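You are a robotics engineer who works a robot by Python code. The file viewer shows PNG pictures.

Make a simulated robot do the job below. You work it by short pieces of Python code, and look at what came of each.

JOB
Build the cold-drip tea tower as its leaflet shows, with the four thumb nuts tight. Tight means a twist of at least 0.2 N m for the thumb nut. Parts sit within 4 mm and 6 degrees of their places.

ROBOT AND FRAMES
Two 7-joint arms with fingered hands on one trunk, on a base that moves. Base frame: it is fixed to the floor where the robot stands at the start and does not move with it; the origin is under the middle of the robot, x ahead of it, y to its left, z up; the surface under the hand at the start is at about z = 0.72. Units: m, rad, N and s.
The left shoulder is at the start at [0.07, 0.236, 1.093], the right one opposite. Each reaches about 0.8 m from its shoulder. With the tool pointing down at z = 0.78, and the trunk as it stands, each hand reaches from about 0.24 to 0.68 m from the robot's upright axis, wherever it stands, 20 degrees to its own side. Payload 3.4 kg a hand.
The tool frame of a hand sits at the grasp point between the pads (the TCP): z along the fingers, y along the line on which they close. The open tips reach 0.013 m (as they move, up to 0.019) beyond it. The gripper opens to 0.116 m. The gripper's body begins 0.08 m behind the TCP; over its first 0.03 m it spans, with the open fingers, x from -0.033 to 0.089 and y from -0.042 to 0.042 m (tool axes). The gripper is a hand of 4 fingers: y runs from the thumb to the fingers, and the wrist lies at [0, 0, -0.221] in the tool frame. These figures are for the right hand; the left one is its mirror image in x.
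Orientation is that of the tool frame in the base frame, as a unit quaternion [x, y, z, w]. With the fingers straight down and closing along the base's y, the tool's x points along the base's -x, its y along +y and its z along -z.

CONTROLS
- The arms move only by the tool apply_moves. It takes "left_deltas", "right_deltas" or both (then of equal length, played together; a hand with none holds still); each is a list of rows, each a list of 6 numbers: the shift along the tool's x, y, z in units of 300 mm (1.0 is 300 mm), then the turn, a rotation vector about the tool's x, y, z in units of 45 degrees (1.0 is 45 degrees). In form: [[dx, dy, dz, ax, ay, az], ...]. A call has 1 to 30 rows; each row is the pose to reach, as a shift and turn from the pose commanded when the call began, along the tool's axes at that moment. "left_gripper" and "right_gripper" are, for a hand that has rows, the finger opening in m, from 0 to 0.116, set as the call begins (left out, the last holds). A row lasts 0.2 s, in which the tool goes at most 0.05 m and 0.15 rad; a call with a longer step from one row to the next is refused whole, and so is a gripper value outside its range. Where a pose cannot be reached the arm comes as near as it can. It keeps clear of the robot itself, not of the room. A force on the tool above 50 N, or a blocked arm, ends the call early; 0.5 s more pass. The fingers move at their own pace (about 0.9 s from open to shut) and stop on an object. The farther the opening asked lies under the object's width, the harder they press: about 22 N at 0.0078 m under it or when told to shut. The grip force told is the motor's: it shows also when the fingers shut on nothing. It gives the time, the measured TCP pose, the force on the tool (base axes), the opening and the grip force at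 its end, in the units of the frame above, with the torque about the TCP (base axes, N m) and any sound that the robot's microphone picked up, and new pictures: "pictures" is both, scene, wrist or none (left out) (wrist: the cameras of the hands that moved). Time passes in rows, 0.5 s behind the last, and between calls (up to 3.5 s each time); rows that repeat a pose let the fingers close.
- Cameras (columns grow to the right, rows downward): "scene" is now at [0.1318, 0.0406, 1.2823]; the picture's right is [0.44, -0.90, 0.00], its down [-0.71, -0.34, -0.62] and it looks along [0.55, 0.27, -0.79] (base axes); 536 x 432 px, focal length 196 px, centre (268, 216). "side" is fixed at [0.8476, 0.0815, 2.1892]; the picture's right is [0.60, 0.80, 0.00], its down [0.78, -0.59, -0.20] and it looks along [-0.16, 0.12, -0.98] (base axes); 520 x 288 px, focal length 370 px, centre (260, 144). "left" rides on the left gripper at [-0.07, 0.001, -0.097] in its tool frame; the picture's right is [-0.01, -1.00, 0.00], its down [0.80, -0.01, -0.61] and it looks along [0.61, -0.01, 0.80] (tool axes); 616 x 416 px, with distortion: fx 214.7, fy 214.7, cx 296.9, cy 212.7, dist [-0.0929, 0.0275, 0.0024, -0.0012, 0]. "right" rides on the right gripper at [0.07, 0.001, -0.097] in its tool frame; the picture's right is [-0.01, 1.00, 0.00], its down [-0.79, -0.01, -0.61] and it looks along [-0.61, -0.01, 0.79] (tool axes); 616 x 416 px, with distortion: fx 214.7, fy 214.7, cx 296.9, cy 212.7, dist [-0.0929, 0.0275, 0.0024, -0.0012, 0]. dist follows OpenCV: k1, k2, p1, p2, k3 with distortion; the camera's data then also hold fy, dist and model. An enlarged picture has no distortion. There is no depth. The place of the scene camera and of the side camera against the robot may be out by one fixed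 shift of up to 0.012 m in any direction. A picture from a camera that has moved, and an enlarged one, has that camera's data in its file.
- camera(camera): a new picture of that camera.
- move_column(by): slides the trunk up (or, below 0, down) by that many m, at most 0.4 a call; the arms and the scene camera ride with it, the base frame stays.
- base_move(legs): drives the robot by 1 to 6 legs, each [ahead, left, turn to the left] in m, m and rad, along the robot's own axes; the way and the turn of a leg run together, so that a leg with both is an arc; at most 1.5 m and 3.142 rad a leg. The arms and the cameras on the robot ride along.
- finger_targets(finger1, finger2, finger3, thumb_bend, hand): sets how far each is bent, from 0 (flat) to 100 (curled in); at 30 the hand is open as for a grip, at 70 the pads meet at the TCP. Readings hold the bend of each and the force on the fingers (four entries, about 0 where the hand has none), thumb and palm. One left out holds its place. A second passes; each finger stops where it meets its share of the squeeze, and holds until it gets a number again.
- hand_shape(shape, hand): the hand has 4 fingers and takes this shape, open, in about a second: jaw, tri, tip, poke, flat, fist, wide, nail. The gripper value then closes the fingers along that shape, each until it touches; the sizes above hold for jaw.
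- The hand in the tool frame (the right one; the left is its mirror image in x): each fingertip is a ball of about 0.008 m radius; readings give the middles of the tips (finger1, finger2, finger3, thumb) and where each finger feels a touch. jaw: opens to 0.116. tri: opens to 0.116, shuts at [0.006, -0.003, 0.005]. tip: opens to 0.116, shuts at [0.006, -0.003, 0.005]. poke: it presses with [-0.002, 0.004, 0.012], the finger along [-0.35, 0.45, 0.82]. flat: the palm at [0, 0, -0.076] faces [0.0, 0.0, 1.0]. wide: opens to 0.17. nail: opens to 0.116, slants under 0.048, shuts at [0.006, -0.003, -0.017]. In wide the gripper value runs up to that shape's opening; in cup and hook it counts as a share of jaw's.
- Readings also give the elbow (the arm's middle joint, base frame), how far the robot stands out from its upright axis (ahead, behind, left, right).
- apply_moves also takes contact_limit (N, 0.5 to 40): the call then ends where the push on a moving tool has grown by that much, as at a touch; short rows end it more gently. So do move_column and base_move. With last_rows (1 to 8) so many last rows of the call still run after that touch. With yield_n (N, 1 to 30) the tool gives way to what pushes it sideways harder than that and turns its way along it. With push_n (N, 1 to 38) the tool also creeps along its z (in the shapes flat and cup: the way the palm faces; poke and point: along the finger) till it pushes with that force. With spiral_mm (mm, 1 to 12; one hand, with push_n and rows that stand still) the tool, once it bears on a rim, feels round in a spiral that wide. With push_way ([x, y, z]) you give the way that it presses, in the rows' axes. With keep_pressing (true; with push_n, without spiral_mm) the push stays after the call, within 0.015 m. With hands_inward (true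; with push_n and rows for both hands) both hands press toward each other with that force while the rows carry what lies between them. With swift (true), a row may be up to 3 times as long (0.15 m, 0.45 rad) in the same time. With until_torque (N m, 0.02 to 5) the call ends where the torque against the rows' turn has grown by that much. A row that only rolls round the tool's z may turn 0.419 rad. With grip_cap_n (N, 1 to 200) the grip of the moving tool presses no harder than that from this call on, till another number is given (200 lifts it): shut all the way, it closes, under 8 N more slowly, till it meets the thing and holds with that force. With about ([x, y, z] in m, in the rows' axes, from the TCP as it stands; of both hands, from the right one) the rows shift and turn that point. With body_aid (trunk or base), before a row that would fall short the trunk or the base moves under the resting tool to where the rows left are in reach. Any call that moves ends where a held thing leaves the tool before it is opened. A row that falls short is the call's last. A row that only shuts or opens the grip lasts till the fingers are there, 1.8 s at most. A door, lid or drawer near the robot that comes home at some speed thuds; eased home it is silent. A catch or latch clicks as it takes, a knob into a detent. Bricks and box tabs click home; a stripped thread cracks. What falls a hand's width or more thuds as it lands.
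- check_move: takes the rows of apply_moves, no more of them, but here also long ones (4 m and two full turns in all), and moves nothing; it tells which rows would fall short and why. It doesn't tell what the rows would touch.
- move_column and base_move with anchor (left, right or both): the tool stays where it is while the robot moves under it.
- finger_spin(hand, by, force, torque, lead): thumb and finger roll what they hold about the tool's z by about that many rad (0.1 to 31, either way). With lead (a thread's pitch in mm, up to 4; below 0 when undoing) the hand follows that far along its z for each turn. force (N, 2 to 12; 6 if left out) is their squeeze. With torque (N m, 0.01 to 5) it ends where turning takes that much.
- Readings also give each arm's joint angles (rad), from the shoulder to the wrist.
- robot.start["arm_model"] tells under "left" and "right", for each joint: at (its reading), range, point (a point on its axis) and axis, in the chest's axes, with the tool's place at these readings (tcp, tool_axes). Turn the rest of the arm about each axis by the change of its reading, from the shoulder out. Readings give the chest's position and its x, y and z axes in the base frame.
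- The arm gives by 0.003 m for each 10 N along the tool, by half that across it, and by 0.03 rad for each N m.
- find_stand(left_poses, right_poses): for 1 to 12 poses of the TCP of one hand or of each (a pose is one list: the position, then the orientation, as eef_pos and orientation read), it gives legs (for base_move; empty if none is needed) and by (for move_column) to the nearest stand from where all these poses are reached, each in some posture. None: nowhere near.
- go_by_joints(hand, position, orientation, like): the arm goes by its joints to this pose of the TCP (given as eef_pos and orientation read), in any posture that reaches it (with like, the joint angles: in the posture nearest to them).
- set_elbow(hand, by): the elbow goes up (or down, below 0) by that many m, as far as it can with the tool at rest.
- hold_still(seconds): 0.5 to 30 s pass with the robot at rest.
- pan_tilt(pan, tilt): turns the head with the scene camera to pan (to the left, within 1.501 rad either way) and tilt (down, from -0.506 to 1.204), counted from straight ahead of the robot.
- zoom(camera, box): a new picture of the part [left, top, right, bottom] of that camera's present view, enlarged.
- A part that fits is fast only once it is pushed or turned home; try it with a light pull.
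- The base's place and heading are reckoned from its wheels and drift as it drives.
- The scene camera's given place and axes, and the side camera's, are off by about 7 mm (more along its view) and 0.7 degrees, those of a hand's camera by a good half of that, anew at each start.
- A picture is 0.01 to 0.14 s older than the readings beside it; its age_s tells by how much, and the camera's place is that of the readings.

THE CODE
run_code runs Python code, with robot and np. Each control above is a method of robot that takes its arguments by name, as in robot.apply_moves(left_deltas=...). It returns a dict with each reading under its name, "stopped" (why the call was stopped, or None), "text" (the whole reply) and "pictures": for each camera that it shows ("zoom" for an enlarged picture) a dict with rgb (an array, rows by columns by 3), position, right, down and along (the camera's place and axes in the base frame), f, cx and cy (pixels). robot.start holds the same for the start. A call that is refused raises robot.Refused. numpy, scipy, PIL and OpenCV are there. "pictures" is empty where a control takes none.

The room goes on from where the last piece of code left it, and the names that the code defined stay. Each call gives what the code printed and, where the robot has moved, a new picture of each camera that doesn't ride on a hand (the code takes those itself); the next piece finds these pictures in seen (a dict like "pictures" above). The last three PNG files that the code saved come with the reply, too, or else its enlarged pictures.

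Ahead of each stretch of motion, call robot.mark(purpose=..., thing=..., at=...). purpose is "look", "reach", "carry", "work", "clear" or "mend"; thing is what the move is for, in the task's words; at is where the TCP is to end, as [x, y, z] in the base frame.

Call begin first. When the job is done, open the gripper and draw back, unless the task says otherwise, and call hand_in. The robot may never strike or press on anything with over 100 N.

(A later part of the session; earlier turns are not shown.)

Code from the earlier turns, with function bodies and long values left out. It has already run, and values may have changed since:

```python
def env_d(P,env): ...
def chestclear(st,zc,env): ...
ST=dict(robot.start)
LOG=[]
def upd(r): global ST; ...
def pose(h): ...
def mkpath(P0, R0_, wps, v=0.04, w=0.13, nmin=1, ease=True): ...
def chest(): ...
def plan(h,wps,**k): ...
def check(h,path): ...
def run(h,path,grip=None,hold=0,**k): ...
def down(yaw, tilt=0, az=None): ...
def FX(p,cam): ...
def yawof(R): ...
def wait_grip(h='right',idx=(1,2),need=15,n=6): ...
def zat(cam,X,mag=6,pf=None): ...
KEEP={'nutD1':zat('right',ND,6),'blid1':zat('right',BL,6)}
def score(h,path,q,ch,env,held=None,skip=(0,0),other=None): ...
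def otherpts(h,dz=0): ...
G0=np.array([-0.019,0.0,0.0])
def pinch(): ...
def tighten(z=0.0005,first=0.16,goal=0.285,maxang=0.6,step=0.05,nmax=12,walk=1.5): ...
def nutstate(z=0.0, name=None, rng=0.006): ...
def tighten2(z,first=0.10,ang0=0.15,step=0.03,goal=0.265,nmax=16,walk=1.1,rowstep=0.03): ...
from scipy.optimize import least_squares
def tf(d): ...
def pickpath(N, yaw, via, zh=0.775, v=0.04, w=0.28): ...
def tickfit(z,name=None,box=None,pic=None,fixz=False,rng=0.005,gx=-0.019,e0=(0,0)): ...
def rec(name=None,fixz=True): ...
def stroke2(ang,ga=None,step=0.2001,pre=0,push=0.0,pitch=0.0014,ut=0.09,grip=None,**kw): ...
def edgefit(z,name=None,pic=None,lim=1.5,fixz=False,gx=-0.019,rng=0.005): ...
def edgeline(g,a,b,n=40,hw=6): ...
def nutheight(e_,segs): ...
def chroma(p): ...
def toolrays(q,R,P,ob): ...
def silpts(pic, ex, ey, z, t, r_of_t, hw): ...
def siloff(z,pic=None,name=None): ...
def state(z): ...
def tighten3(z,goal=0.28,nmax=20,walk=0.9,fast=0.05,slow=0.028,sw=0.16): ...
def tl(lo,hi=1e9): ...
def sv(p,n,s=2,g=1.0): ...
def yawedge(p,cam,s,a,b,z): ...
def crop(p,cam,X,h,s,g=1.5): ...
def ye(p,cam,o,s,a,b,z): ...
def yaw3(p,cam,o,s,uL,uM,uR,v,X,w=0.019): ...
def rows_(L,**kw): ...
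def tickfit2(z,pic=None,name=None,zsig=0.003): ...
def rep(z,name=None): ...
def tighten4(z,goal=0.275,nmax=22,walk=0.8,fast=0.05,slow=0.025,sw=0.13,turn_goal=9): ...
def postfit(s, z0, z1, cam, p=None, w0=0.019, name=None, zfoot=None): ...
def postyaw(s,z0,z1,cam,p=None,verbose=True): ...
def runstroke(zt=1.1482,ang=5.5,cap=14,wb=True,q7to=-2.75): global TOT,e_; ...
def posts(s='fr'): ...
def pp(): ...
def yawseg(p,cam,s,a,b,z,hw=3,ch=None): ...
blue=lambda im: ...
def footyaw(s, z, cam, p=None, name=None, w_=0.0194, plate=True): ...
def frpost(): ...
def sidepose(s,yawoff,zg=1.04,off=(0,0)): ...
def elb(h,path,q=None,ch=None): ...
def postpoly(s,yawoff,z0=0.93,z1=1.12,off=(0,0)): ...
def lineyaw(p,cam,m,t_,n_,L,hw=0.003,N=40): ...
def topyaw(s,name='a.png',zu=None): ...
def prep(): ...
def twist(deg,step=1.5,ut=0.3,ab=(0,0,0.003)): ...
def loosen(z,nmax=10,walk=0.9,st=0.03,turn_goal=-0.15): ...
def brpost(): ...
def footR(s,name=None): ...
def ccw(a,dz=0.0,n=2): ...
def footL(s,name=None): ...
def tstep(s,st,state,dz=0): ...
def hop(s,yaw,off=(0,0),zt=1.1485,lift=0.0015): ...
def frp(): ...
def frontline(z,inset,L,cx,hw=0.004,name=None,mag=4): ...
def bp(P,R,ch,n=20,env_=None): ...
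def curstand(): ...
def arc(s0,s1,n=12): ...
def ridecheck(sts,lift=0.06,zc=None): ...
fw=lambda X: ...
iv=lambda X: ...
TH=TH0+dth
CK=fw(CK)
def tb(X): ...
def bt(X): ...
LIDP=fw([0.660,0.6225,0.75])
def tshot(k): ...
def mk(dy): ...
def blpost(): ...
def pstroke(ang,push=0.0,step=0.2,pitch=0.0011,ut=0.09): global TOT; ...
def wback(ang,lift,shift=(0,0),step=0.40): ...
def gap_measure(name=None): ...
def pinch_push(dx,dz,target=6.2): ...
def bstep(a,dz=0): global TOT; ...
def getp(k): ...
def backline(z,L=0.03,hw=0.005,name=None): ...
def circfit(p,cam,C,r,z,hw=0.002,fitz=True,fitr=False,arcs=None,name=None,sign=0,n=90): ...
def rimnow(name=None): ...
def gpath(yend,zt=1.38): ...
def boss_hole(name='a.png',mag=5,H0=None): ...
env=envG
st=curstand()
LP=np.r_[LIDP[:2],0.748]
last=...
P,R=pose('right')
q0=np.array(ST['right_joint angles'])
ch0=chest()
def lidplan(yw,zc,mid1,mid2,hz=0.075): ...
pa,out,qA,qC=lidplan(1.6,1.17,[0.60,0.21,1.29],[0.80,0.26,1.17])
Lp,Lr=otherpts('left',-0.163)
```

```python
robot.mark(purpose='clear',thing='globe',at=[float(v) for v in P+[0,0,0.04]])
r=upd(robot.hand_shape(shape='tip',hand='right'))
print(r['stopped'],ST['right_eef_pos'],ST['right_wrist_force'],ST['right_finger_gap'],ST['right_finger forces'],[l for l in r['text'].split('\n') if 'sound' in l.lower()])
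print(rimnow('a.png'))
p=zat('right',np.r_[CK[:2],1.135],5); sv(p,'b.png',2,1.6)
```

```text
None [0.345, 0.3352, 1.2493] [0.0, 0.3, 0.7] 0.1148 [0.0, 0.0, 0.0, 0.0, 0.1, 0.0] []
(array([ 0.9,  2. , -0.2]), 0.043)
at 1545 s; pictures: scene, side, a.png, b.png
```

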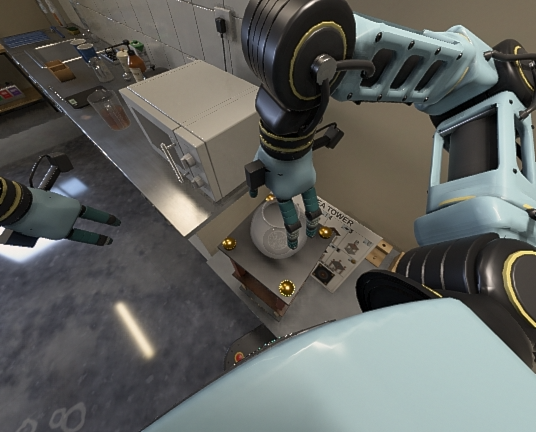

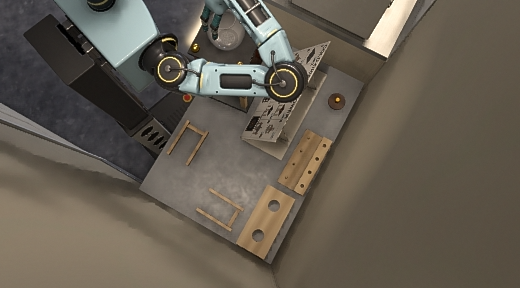

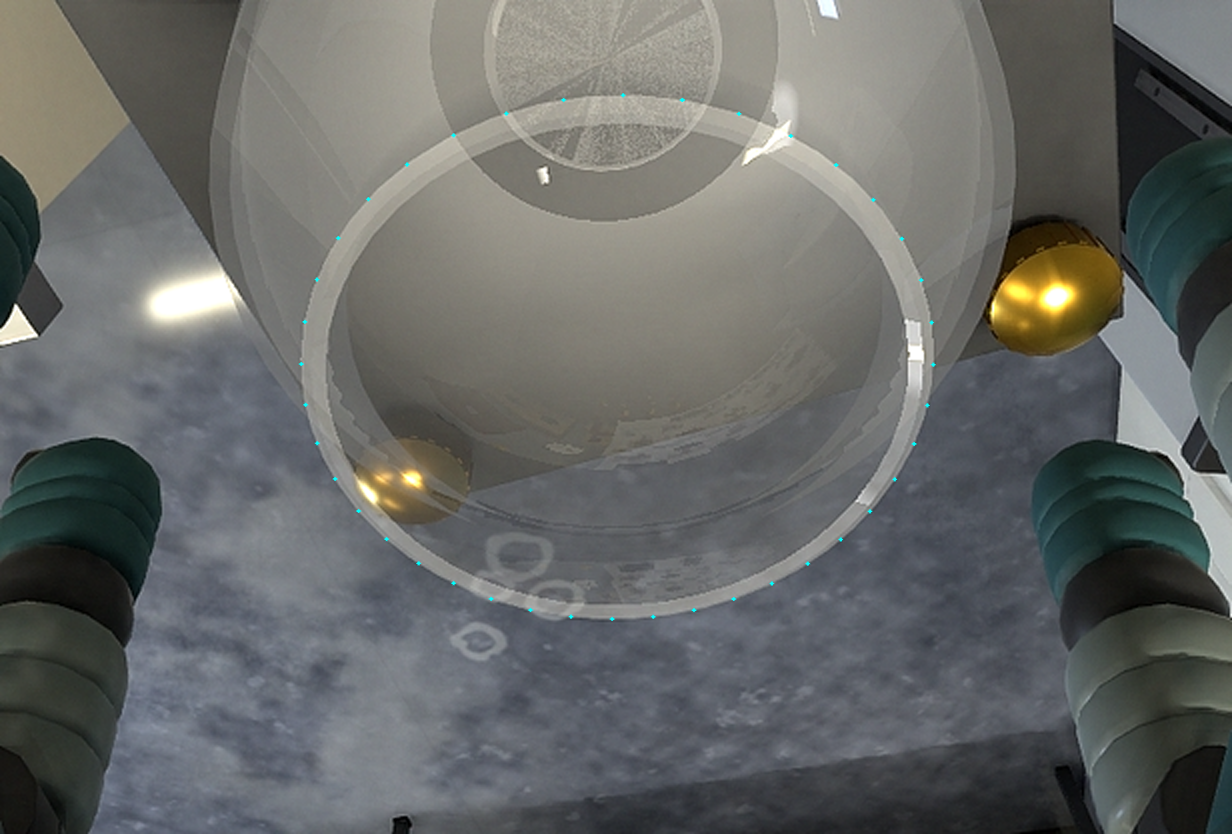

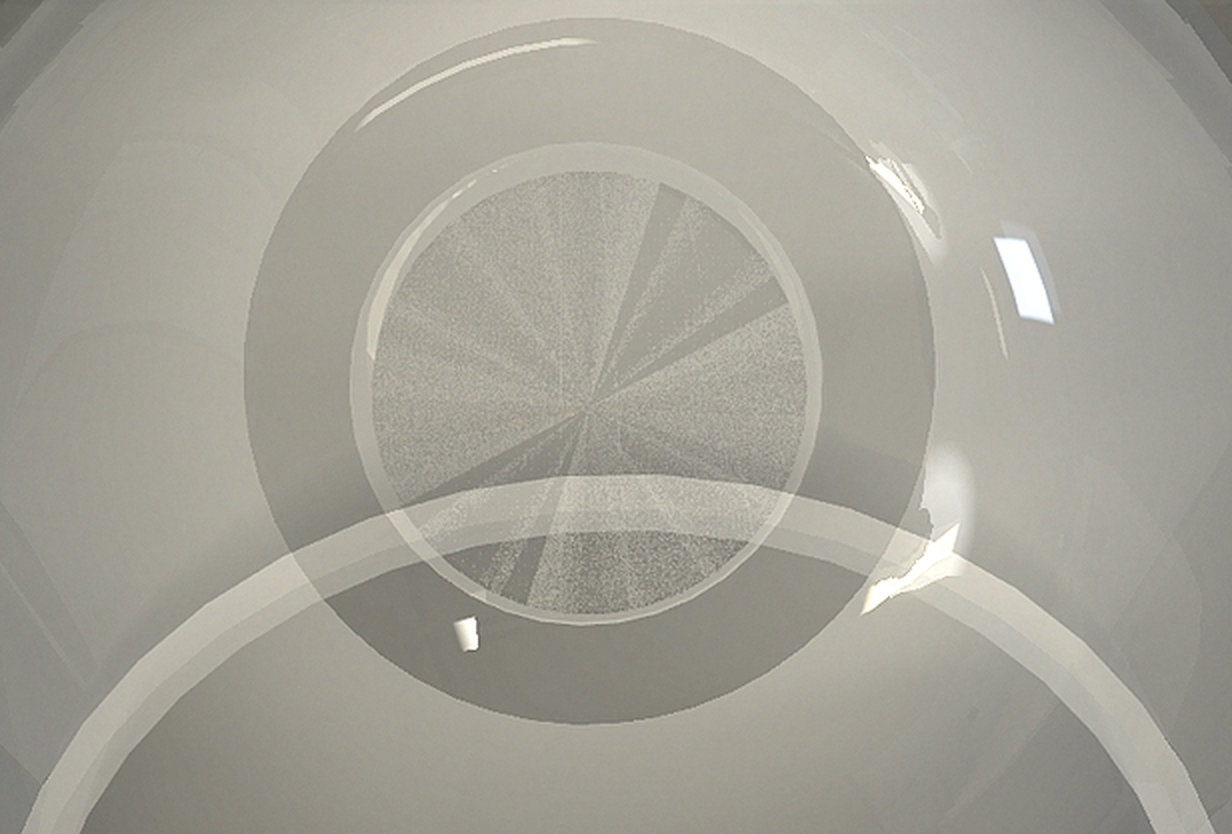

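```python
P,R=pose('right'); RIM=P+R@np.array([0.0009,0.002,-0.0002]); print(RIM)
q0=np.array(ST['right_joint angles']); ch0=chest()
yw=1.6; zc=1.17; hz=0.075; Rl=down(yw); Pl=LP-Rl@G0; dz=ch0[0][2]-zc; y0=yawof(R)%(2*np.pi); azt=TH+0.35
wps=[(P+[0,0,0.042],down(y0)),(bt([0.60,0.21,1.288]),down(y0+(yw-y0)*0.35,0.12,azt)),(bt([0.80,0.26,1.165]),down(y0+(yw-y0)*0.8,0.06,azt)),(Pl+[0,0,dz+hz],Rl)]
pa=mkpath(P,R,wps,v=0.04,w=0.13); print(score('right',pa,q0,ch0,env,skip=(3,0)),check('right',pa))
robot.mark(purpose='reach',thing='brown lid',at=[float(v) for v in Pl])
r=run('right',pa,grip=0.074)
print(r['stopped'],tb(ST['right_eef_pos']),ST['right_wrist_force'],ST['right_joint angles'],tb(ST['right_elbow']))
p=zat('right',np.r_[LIDP[:2],0.74],5); sv(p,'a.png',2,1.5); KEEP['blid3']=p
```

```text
[0.3462 0.3334 1.2495]
({'arm': 0.043, 'hand': 0.035, 'mar': 0.003, 'self': 0.089, 'err': 0.0}, array([ 1.3212,  1.0521, -1.6145,  1.0086, -1.5362,  1.2845,  1.5881])) every row is in reach
None [0.8545 0.2711 0.9857] [-0.6, -0.7, -0.3] [1.309, 1.065, -1.6, 1.025, -1.545, 1.278, 1.595] [0.7216 0.0065 1.2941]
at 1550 s; pictures: scene, side, a.png
```

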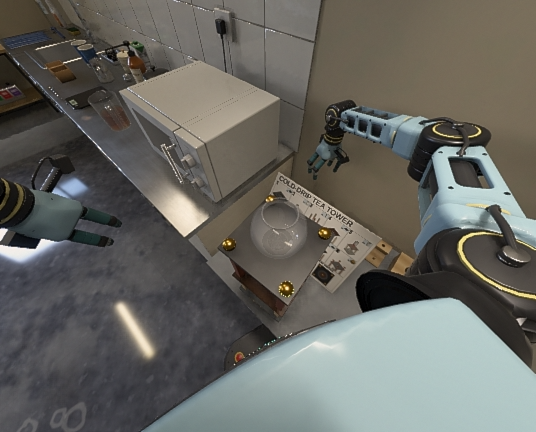

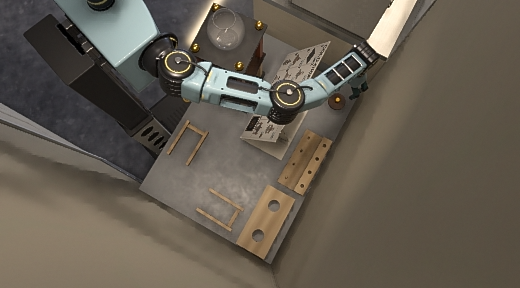

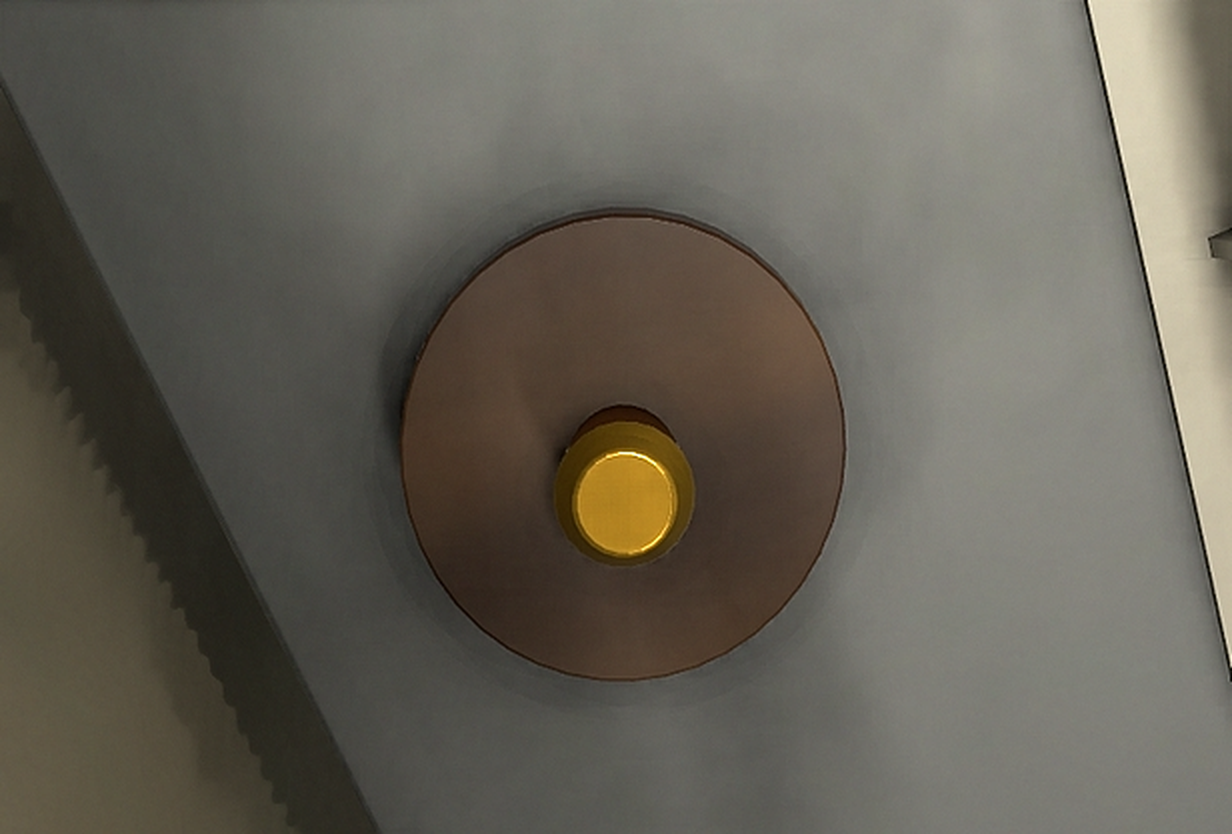

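```python
p3=KEEP['blid3']
for z_ in (0.735,): print(circfit(p3,'right',np.r_[LIDP[:2],z_],0.036,z_,hw=0.006,fitz=False,fitr=True))
q0=np.array(ST['right_joint angles']); P,R=pose('right')
for d_ in (0,0.06,0.12,0.163):
    print(score('right',[(P-[0,0,d_],R)],q0,(ch0[0]-[0,0,d_],ch0[1]),env)[0])
r=upd(robot.move_column(by=-0.16))
print(r['stopped'],tb(ST['right_eef_pos']),ST['right_wrist_force'],ST['chest position'])
p=zat('right',np.r_[LIDP[:2],0.745],3); sv(p,'a.png',2,1.5); KEEP['blid4']=p
```

```text
(array([0.6615, 0.6215, 0.735 , 0.0357]), 90, 0.093)
{'arm': 0.041, 'hand': 0.033, 'mar': 0.725, 'self': 0.156, 'err': 0.0}
{'arm': 0.041, 'hand': 0.033, 'mar': 0.725, 'self': 0.156, 'err': 0.0}
{'arm': 0.041, 'hand': 0.033, 'mar': 0.725, 'self': 0.156, 'err': 0.0}
{'arm': 0.041, 'hand': 0.033, 'mar': 0.725, 'self': 0.156, 'err': 0.0}
None [0.8535 0.2719 0.8267] [0.7, 0.5, 0.7] [0.2152, 0.0372, 1.1759]
at 1552 s; pictures: scene, side, a.png
```

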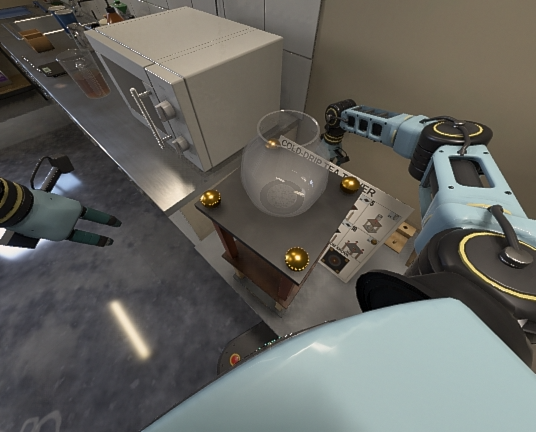

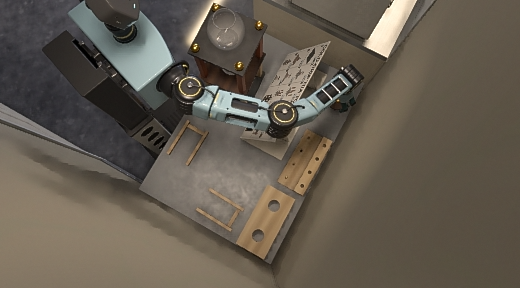

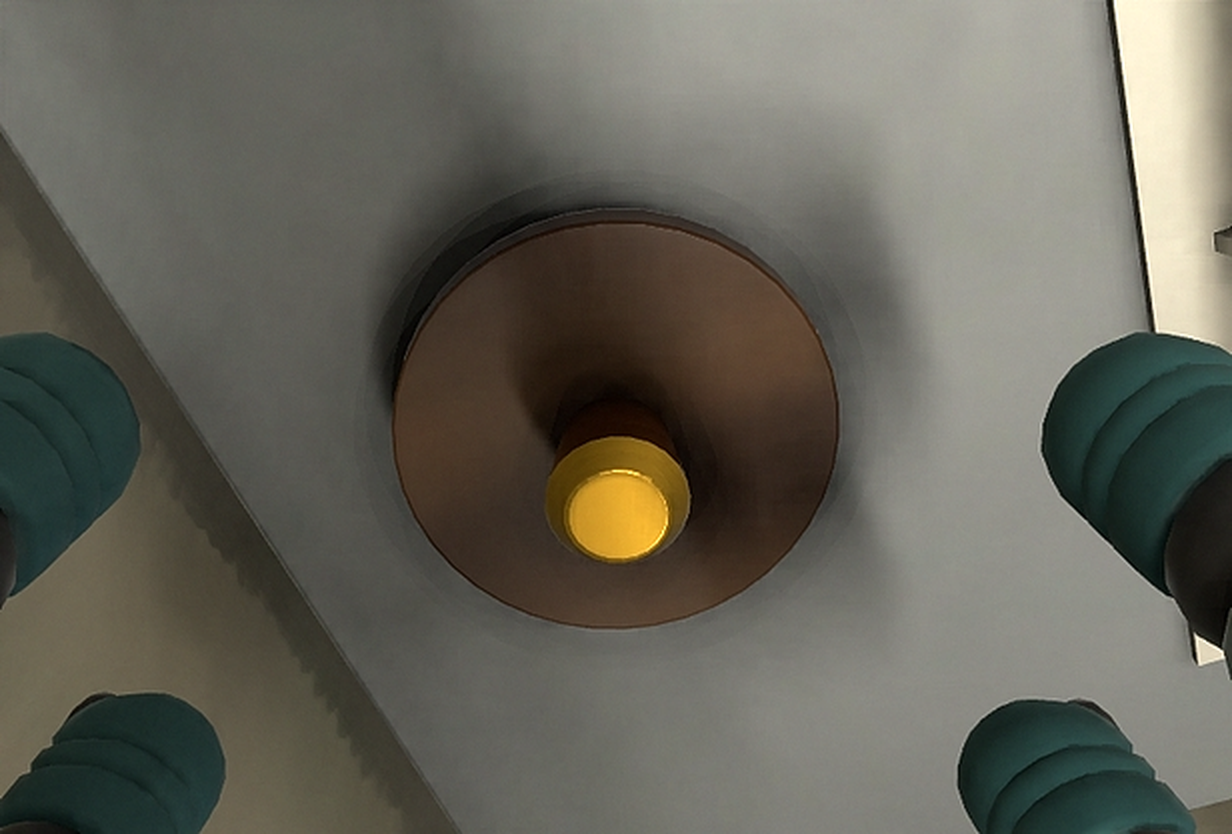

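```python
p4=KEEP['blid4']
P,R=pose('right'); yw=yawof(R)
for z_ in (0.728,0.732,0.736,0.74):
    a=circfit(p3,'right',np.r_[0.6615,0.6215,z_],0.036,z_,hw=0.003,fitz=False,fitr=True,arcs=[(yw-1.7,yw+1.7)])
    b=circfit(p4,'right',np.r_[0.6615,0.6215,z_],0.036,z_,hw=0.003,fitz=False,fitr=True,arcs=[(yw-1.7,yw+1.7)])
    print(z_,a,b)
q4=FX(p4,'right'); q3=FX(p3,'right')
def px(q,u_,v_,z_): 
    d=(u_/2-q['cx'])/q['f']*np.asarray(q['right'])+(v_/2-q['cy'])/q['f']*np.asarray(q['down'])+np.asarray(q['along']); C=np.asarray(q['position']); return C+d*(z_-C[2])/d[2]
print('disc near/far',[ (px(q4,616,222,z_)[:2].round(4),px(q4,616,628,z_)[:2].round(4)) for z_ in (0.734,)])
for z_ in (0.755,0.76,0.765,0.77):
    print(z_,'top',px(q4,617,517,z_).round(4),px(q3,624,503,z_).round(4),'r',np.linalg.norm(px(q4,565,517,z_)-px(q4,670,517,z_))/2,'wide',px(q4,618,500,z_).round(4),np.linalg.norm(px(q4,545,500,z_)-px(q4,691,500,z_))/2)
print('base near',px(q4,614,398,0.734),px(q3,622,405,0.734))
```

```text
0.728 (array([0.6615, 0.6231, 0.728 , 0.0366]), 49, 0.045) (array([0.6617, 0.6191, 0.728 , 0.0374]), 33, 0.178)
0.732 (array([0.6616, 0.6221, 0.732 , 0.0362]), 49, 0.048) (array([0.6609, 0.6231, 0.732 , 0.0364]), 50, 0.05)
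0.736 (array([0.6617, 0.621 , 0.736 , 0.0358]), 49, 0.041) (array([0.661 , 0.6211, 0.736 , 0.0356]), 50, 0.056)
0.74 (array([0.6618, 0.6199, 0.74  , 0.0354]), 49, 0.042) (array([0.6612, 0.619 , 0.74  , 0.0348]), 50, 0.054)
disc near/far [(array([0.6624, 0.5864]), array([0.6593, 0.6577]))]
0.755 top [0.6611 0.6228 0.755 ] [0.6617 0.6217 0.755 ] r 0.0077967053927846695 wide [0.6611 0.6199 0.755 ] 0.010737227561376473
0.76 top [0.6613 0.6199 0.76  ] [0.6619 0.6202 0.76  ] r 0.007552334721141791 wide [0.6613 0.6171 0.76  ] 0.010400692656109446
0.765 top [0.6616 0.617  0.765 ] [0.662  0.6188 0.765 ] r 0.007307964049498966 wide [0.6615 0.6144 0.765 ] 0.01006415775084247
0.77 top [0.6618 0.6142 0.77  ] [0.6621 0.6174 0.77  ] r 0.007063593377856144 wide [0.6618 0.6116 0.77  ] 0.009727622845575445
base near [0.6615 0.6135 0.734 ] [0.6621 0.6126 0.734 ]
at 1552 s; pictures: none, as the robot has not moved
```

```python
LC=np.array([0.6610,0.6216,0.7505]); Rl=down(1.6); Pl=LC-Rl@G0
robot.mark(purpose='reach',thing='brown lid',at=[float(v) for v in Pl])
pa=plan('right',[(Pl+[0,0,0.04],Rl),(Pl+[0,0,0.005],Rl)],v=0.02)
print(score('right',pa,np.array(ST['right_joint angles']),chest(),{k:v for k,v in env.items() if k!='table'})[0],check('right',pa+[(Pl,Rl)]))
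r=run('right',pa,grip=0.042)
print(r['stopped'],ST['right_eef_pos'],Pl,ST['right_wrist_force'],ST['right_finger_gap'],ST['right_fingertips'])
def lidnow(zt,name=None,C=None):
    P,R=pose('right'); yw=yawof(R); C=P+R@G0 if C is None else C; C=np.r_[C[:2],zt]
    p=zat('right',C+[0,0,0.005],2.2)
    v=circfit(p,'right',C,0.0358,zt,hw=0.004,fitz=False,fitr=True,arcs=[(yw-0.25,yw+0.25),(yw+np.pi-0.6,yw+np.pi+0.6),(yw+1.9,yw+2.2),(yw-2.2,yw-1.9)],name=name)
    return v,(R.T@(v[0][:3]-P)*1000).round(1),p
v,t_,p=lidnow(0.735,'a.png'); print(v,t_)
```

```text
{'arm': 0.026, 'hand': 0.034, 'mar': 0.7, 'self': 0.14, 'err': 0.0} every row is in reach
None [0.6623, 0.6037, 0.7545] [0.6616 0.6026 0.7505] [-0.8, -0.1, 0.4] 0.0418 [[0.0194, 0.0289, 0.0054], [-0.019, 0.0293, 0.0043], [-0.019, -0.0287, 0.005], [0.0186, -0.0287, 0.0049]]
(array([0.6616, 0.6203, 0.735 , 0.0369]), 36, 0.116) [-16.7   0.2  19.5]
at 1554 s; pictures: scene, side, a.png
```

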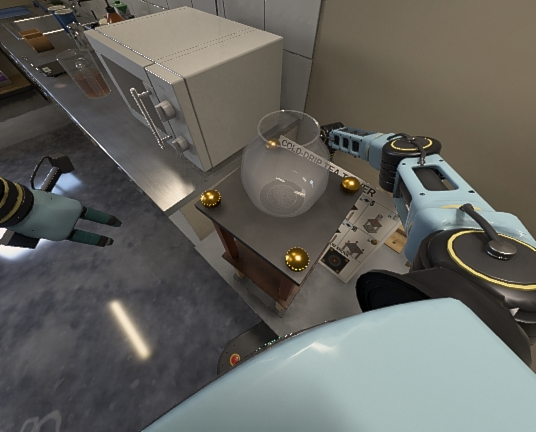

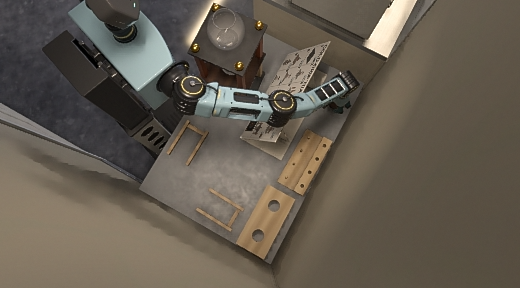

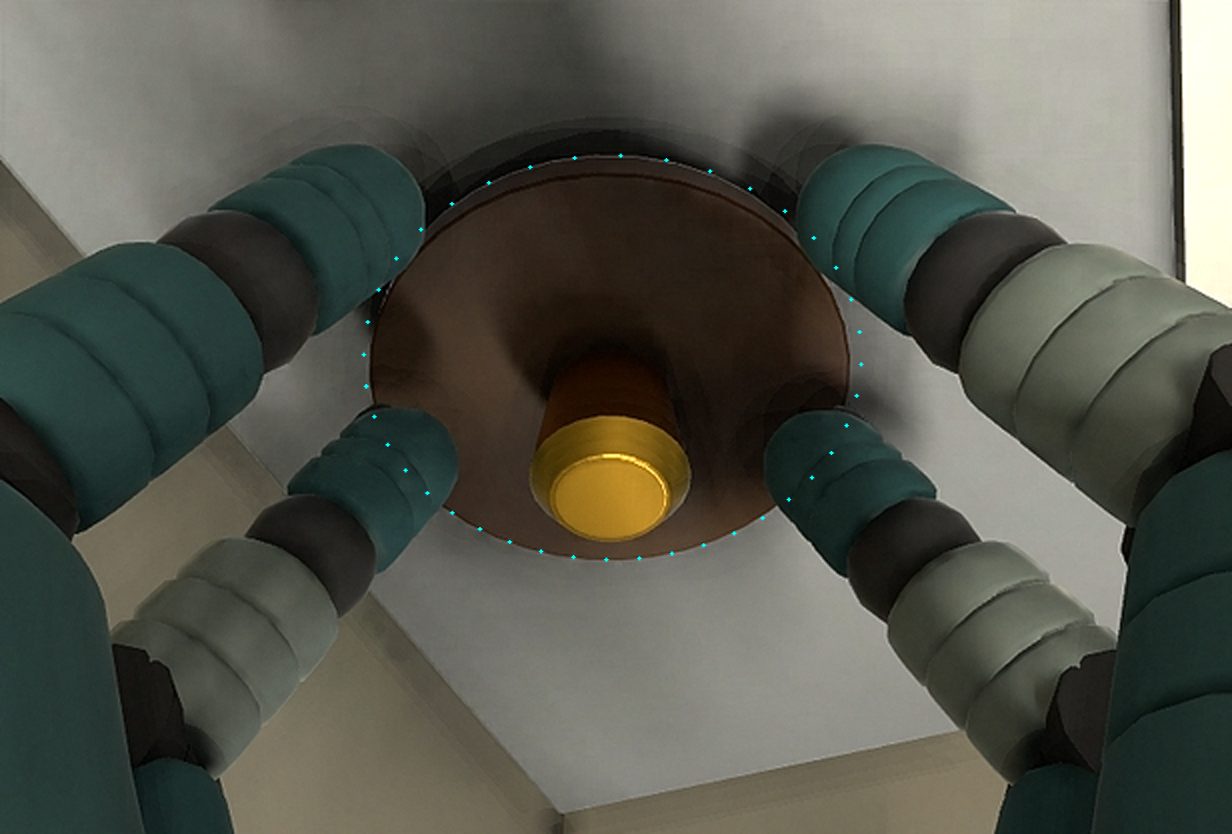

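```python
q=FX(p,'right'); P,R=pose('right')
def lidpts(q,pts,z0=0.735,r0=0.0358):
    def f(v):
        X=np.array([px(q,a,b,v[2]) for a,b in pts]); return (np.hypot(X[:,0]-v[0],X[:,1]-v[1])-r0)*1e4
    X=np.array([px(q,a,b,z0) for a,b in pts]).mean(0)
    s=least_squares(f,X,x_scale=1e-3); return s.x,s.fun.round(1)
v,e=lidpts(q,[(612,175),(608,558),(371,358),(850,365),(500,199),(720,198),(500,534),(720,535)]); print(v,e,(R.T@(v-P)*1000).round(1))
for z_ in (0.755,0.757,0.759): print(z_,(R.T@(px(q,610,497,z_)-P)*1000).round(1),np.linalg.norm(px(q,551,497,z_)-px(q,670,497,z_))/2)
print(R[:,2])
```

```text
[0.6618 0.6224 0.7335] [-0.2  1.4  4.5  3.4 -2.  -2.3 -3.5 -1.4] [-18.8  -0.1  20.9]
0.755 [-19.4  -0.2  -0.6] 0.007998516786817667
0.757 [-17.5  -0.2  -2.5] 0.007816274587797954
0.759 [-15.6  -0.2  -4.5] 0.0076340323887781865
[-0.0028 -0.0029 -1.    ]
at 1554 s; pictures: none, as the robot has not moved
```

```python
P,R=pose('right'); T1=P+[0,0,-0.0045]
r=run('right',[(T1,R)]*2,grip=0.0,grip_cap_n=14)
print(r['stopped'],ST['right_eef_pos'],ST['right_wrist_force'],ST['right_finger_gap'],ST['right_finger forces'],ST['right_fingertips'])
if not all(ST['right_finger forces'][k]>11 for k in (1,2)): wait_grip(need=11)
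print(ST['right_eef_pos'],ST['right_wrist_force'],ST['right_finger_gap'],ST['right_finger forces'],ST['right_fingertips'],ST.get('right_touch'))
P,R=pose('right'); p=zat('right',P+R@(G0+[0,0,0.012]),2.2); sv(p,'a.png',2,1.5); KEEP['blid5']=p; KEEP['blid5P']=(P,R)
```

```text
None [0.6611, 0.6031, 0.7506] [1.0, -0.3, 0.2] 0.0204 [0.1, 0.0, 0.1, 0.1, 0.1, 0.0] [[0.0195, 0.0185, 0.0047], [-0.0193, 0.0194, 0.0047], [-0.0193, -0.0187, 0.0054], [0.0189, -0.0164, 0.0049]]
[0.6612, 0.603, 0.7504] [0.1, 0.4, -1.1] 0.0045 [0.0, 12.6, 12.6, 0.0, 0.0, 0.0] [[0.019, 0.0061, 0.0026], [-0.019, 0.015, 0.0043], [-0.0194, -0.0148, 0.0042], [0.0184, -0.0048, 0.003]] [None, [-0.0193, 0.0104, 0.0037], [-0.0183, -0.0103, 0.0038], None]
at 1557 s; pictures: scene, side, a.png
```

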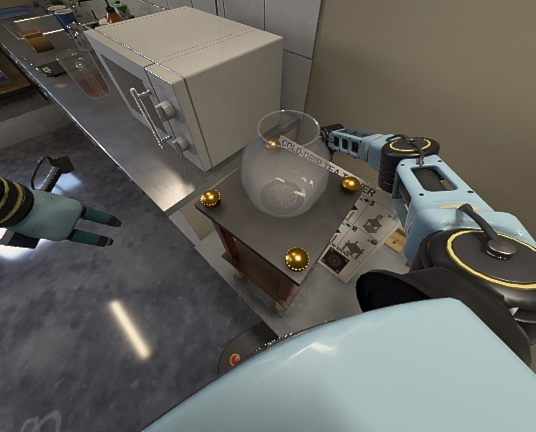

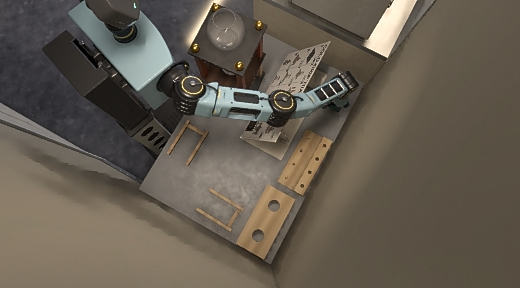

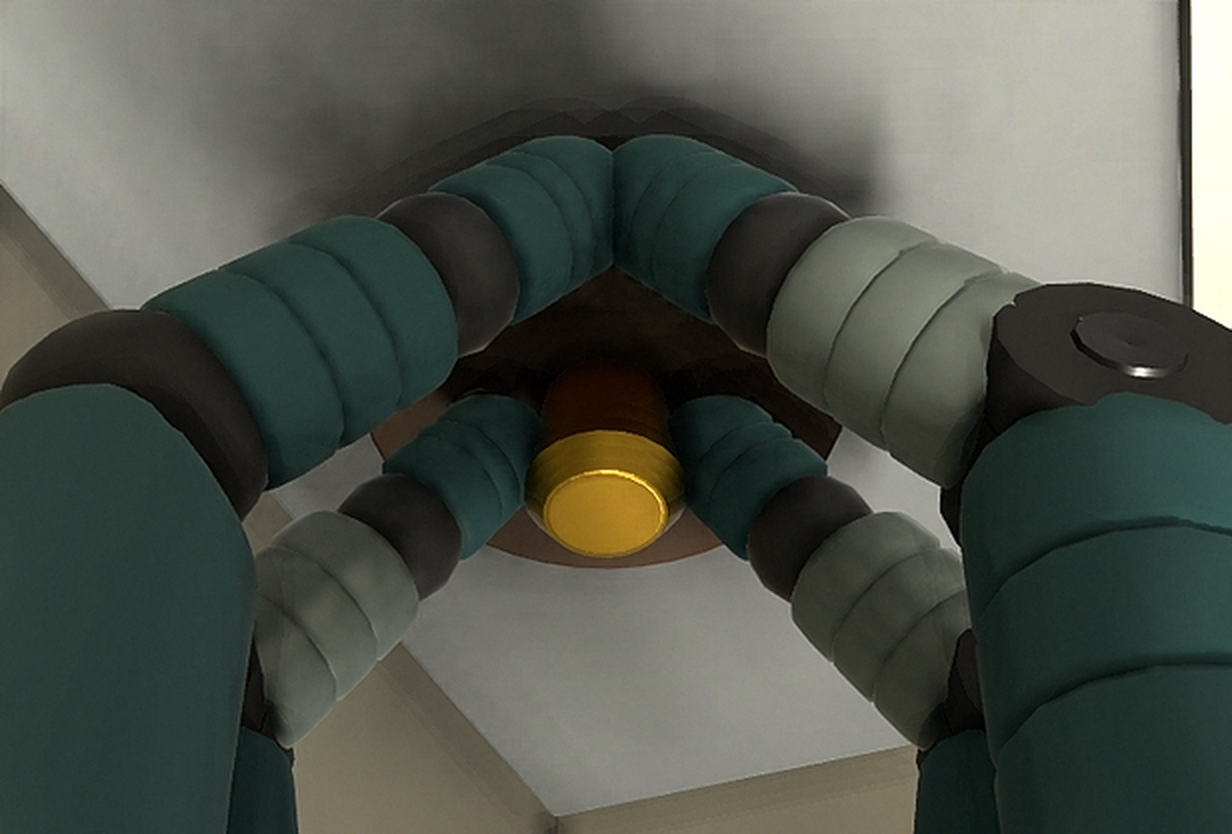

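```python
P,R=pose('right'); q0=np.array(ST['right_joint angles']); ch0=chest(); print(robot.start['arm_model']['right']['range'])
t_=np.linspace(0,2*np.pi,12,endpoint=False); held=np.r_[np.c_[-0.019+0.036*np.cos(t_),0.036*np.sin(t_),np.full(12,0.022)],np.c_[-0.019+0.029*np.cos(t_),0.029*np.sin(t_),np.full(12,0.031)]]
def carryplan(zc,ywf,zh=1.305):
    dz=zc-ch0[0][2]; ch=(ch0[0]+[0,0,dz],ch0[1]); P1=P+[0,0,dz]; Rf=down(ywf); Pf=np.r_[RIM[:2],zh]-Rf@G0; y0=1.6; azt=TH+0.35
    wps=[(P1+[-0.004,-0.002,0.10],R),(bt([0.79,0.255,1.19]),down(y0+(ywf-y0)*0.25,0.04,azt)),(bt([0.61,0.20,1.30]),down(y0+(ywf-y0)*0.7,0.10,azt)),(Pf,Rf)]
    pa=mkpath(P1,R,wps,v=0.036,w=0.12)
    sA,qA=score('right',pa,q0,ch,env,held=held)
    pb=mkpath(Pf,Rf,[(Pf-[0,0,zh-1.27],Rf)],v=0.01)
    sB,qB=score('right',pb,qA,ch,env)
    return pa,sA,qA,sB,qB
for zc in (1.33,1.35):
    for ywf in (1.6,2.2,2.8,3.3):
        pa,sA,qA,sB,qB=carryplan(zc,ywf); print(zc,ywf,len(pa),sA,qA.round(2),sB['mar'],qB.round(2))
```

```text
[[-1.15192, 2.96706], [-0.40143, 2.56563], [-2.56563, 2.56563], [0.03491, 2.51327], [-2.86234, 2.86234], [-2.00713, 2.00713], [-3.00197, 3.00197]]
1.33 1.6 21 {'arm': 0.043, 'hand': 0.036, 'mar': -0.15, 'self': 0.035, 'err': 0.0, 'heldenv': 0.022, 'heldarm': 0.112} [ 2.05  0.95 -1.26  2.31 -0.86  1.86  3.15] -0.152 [ 1.99  0.98 -1.3   2.4  -0.94  1.79  3.15]
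1.33 2.2 21 {'arm': 0.043, 'hand': 0.036, 'mar': -0.031, 'self': 0.058, 'err': 0.0, 'heldenv': 0.022, 'heldarm': 0.111} [ 2.03  0.98 -1.24  2.31 -0.87  1.88  2.52] 0.11 [ 1.97  1.03 -1.28  2.4  -0.95  1.82  2.52]
1.33 2.8 21 {'arm': 0.043, 'hand': 0.036, 'mar': -0.031, 'self': 0.077, 'err': 0.0, 'heldenv': 0.021, 'heldarm': 0.112} [ 2.    1.   -1.22  2.3  -0.89  1.91  1.89] 0.109 [ 1.93  1.05 -1.26  2.39 -0.97  1.84  1.88]
1.33 3.3 21 {'arm': 0.043, 'hand': 0.036, 'mar': -0.033, 'self': 0.089, 'err': 0.0, 'heldenv': 0.021, 'heldarm': 0.112} [ 1.97  1.   -1.22  2.27 -0.92  1.92  1.37] 0.095 [ 1.91  1.04 -1.26  2.36 -1.    1.85  1.36]
1.35 1.6 21 {'arm': 0.043, 'hand': 0.036, 'mar': -0.155, 'self': 0.035, 'err': 0.0, 'heldenv': 0.023, 'heldarm': 0.112} [ 2.01  0.97 -1.27  2.36 -0.91  1.82  3.16] -0.157 [ 1.95  1.   -1.32  2.44 -1.    1.76  3.16]
1.35 2.2 20 {'arm': 0.043, 'hand': 0.036, 'mar': 0.015, 'self': 0.058, 'err': 0.0, 'heldenv': 0.022, 'heldarm': 0.111} [ 1.99  1.01 -1.25  2.37 -0.91  1.85  2.52] 0.065 [ 1.92  1.05 -1.3   2.45 -1.01  1.78  2.52]
1.35 2.8 20 {'arm': 0.043, 'hand': 0.036, 'mar': 0.014, 'self': 0.077, 'err': 0.0, 'heldenv': 0.021, 'heldarm': 0.112} [ 1.96  1.03 -1.24  2.35 -0.94  1.87  1.89] 0.083 [ 1.89  1.07 -1.29  2.43 -1.03  1.8   1.88]
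1.35 3.3 21 {'arm': 0.043, 'hand': 0.036, 'mar': 0.012, 'self': 0.089, 'err': 0.0, 'heldenv': 0.021, 'heldarm': 0.112} [ 1.94  1.02 -1.24  2.32 -0.97  1.88  1.36] 0.11 [ 1.87  1.06 -1.28  2.4  -1.05  1.82  1.36]
at 1557 s; pictures: none, as the robot has not moved
```

```python
robot.mark(purpose='carry',thing='brown lid',at=[float(v) for v in np.r_[RIM[:2],1.273]-down(3.0)@G0])
r=upd(robot.move_column(by=0.185))
print(r['stopped'],tb(ST['right_eef_pos']),ST['right_wrist_force'],ST['chest position'],ST['right_finger forces'],ST['right_fingertips'])
P,R=pose('right'); p=zat('right',P+R@(G0+[0,0,0.012]),2.2); sv(p,'a.png',2,1.7)
q0=np.array(ST['right_joint angles']); ch0=chest()
ywf=3.0; zh=1.305; Rf=down(ywf); Pf=np.r_[RIM[:2],zh]-Rf@G0; y0=1.6; azt=TH+0.35
wps=[(P+[-0.004,-0.002,0.09],R),(bt([0.79,0.255,1.20]),down(y0+(ywf-y0)*0.25,0.05,azt)),(bt([0.61,0.20,1.312]),down(y0+(ywf-y0)*0.7,0.13,azt)),(Pf,Rf)]
pa=mkpath(P,R,wps,v=0.036,w=0.12); print(score('right',pa,q0,ch0,env,held=held),check('right',pa))
```

```text
None [0.8521 0.2806 0.9345] [0.1, 0.5, -0.1] [0.215, 0.0396, 1.3574] [0.0, 12.7, 12.6, 0.0, 0.0, 0.0] [[0.019, 0.0061, 0.0026], [-0.019, 0.015, 0.0043], [-0.0194, -0.0148, 0.0042], [0.0184, -0.0048, 0.003]]
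({'arm': 0.043, 'hand': 0.035, 'mar': 0.009, 'self': 0.081, 'err': 0.0, 'heldenv': 0.024, 'heldarm': 0.11}, array([ 1.9707,  1.0459, -1.2798,  2.3635, -0.9558,  1.8474,  1.6703])) every row is in reach
at 1560 s; pictures: scene, side, a.png
```

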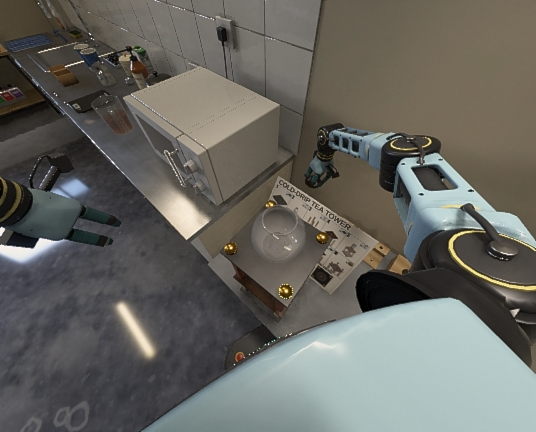

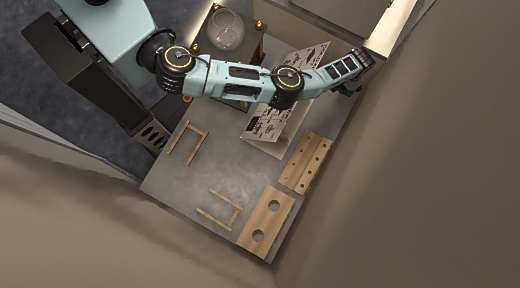

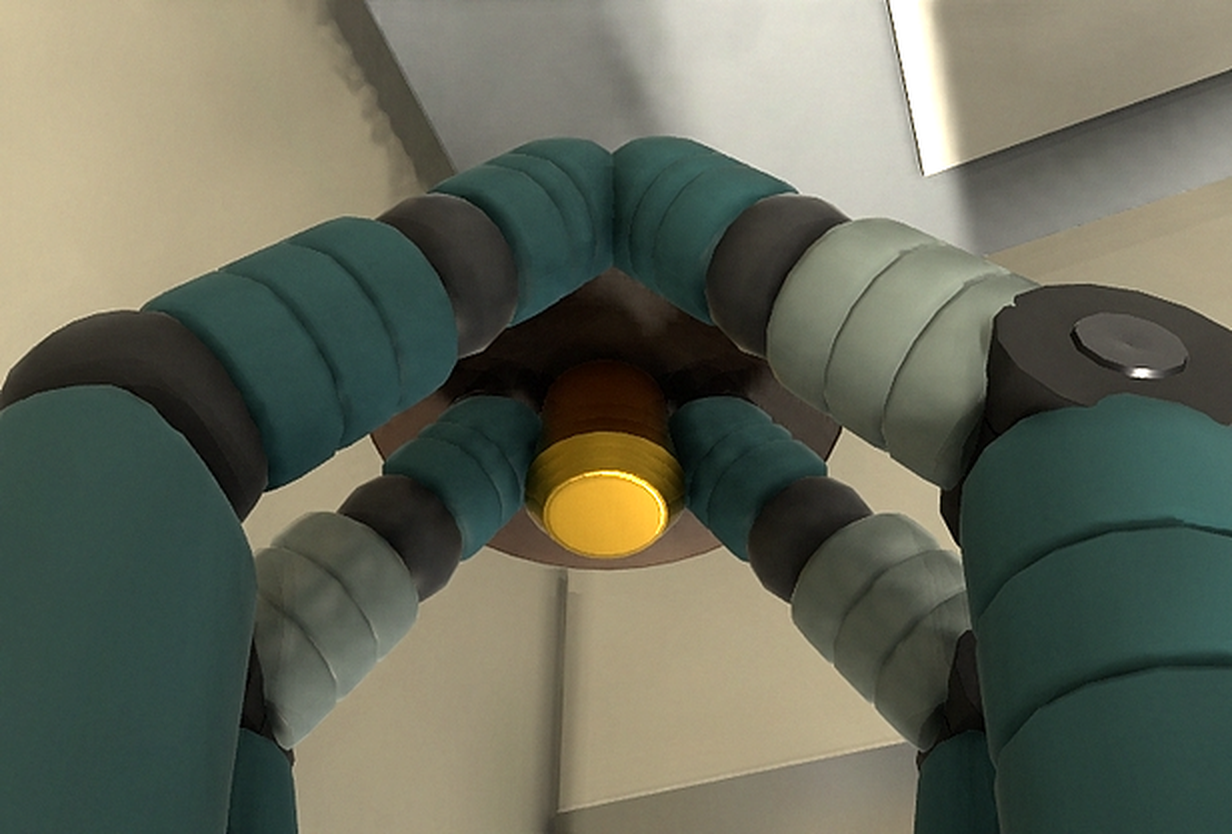

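```python
r=run('right',pa)
print(r['stopped'],ST['right_eef_pos'],Pf,ST['right_wrist_force'],ST['chest position'],ST['right_finger forces'],ST['right_joint angles'])
P,R=pose('right'); print(R[:,2])
p=zat('right',P+R@(G0+[0,0,0.04]),2.0); sv(p,'a.png',2,1.5); KEEP['blid6']=p
ps=zat('scene',np.r_[RIM[:2],1.26],4); sv(ps,'b.png',2,1.4)
```

```text
None [0.3636, 0.3291, 1.3054] [0.365  0.3307 1.305 ] [-0.1, 0.5, 0.0] [0.2142, 0.0388, 1.3555] [0.0, 12.6, 12.8, 0.0, 0.0, 0.0] [1.974, 1.037, -1.272, 2.361, -0.949, 1.852, 1.679]
[ 0.0021  0.0019 -1.    ]
at 1564 s; pictures: scene, side, a.png, b.png
```

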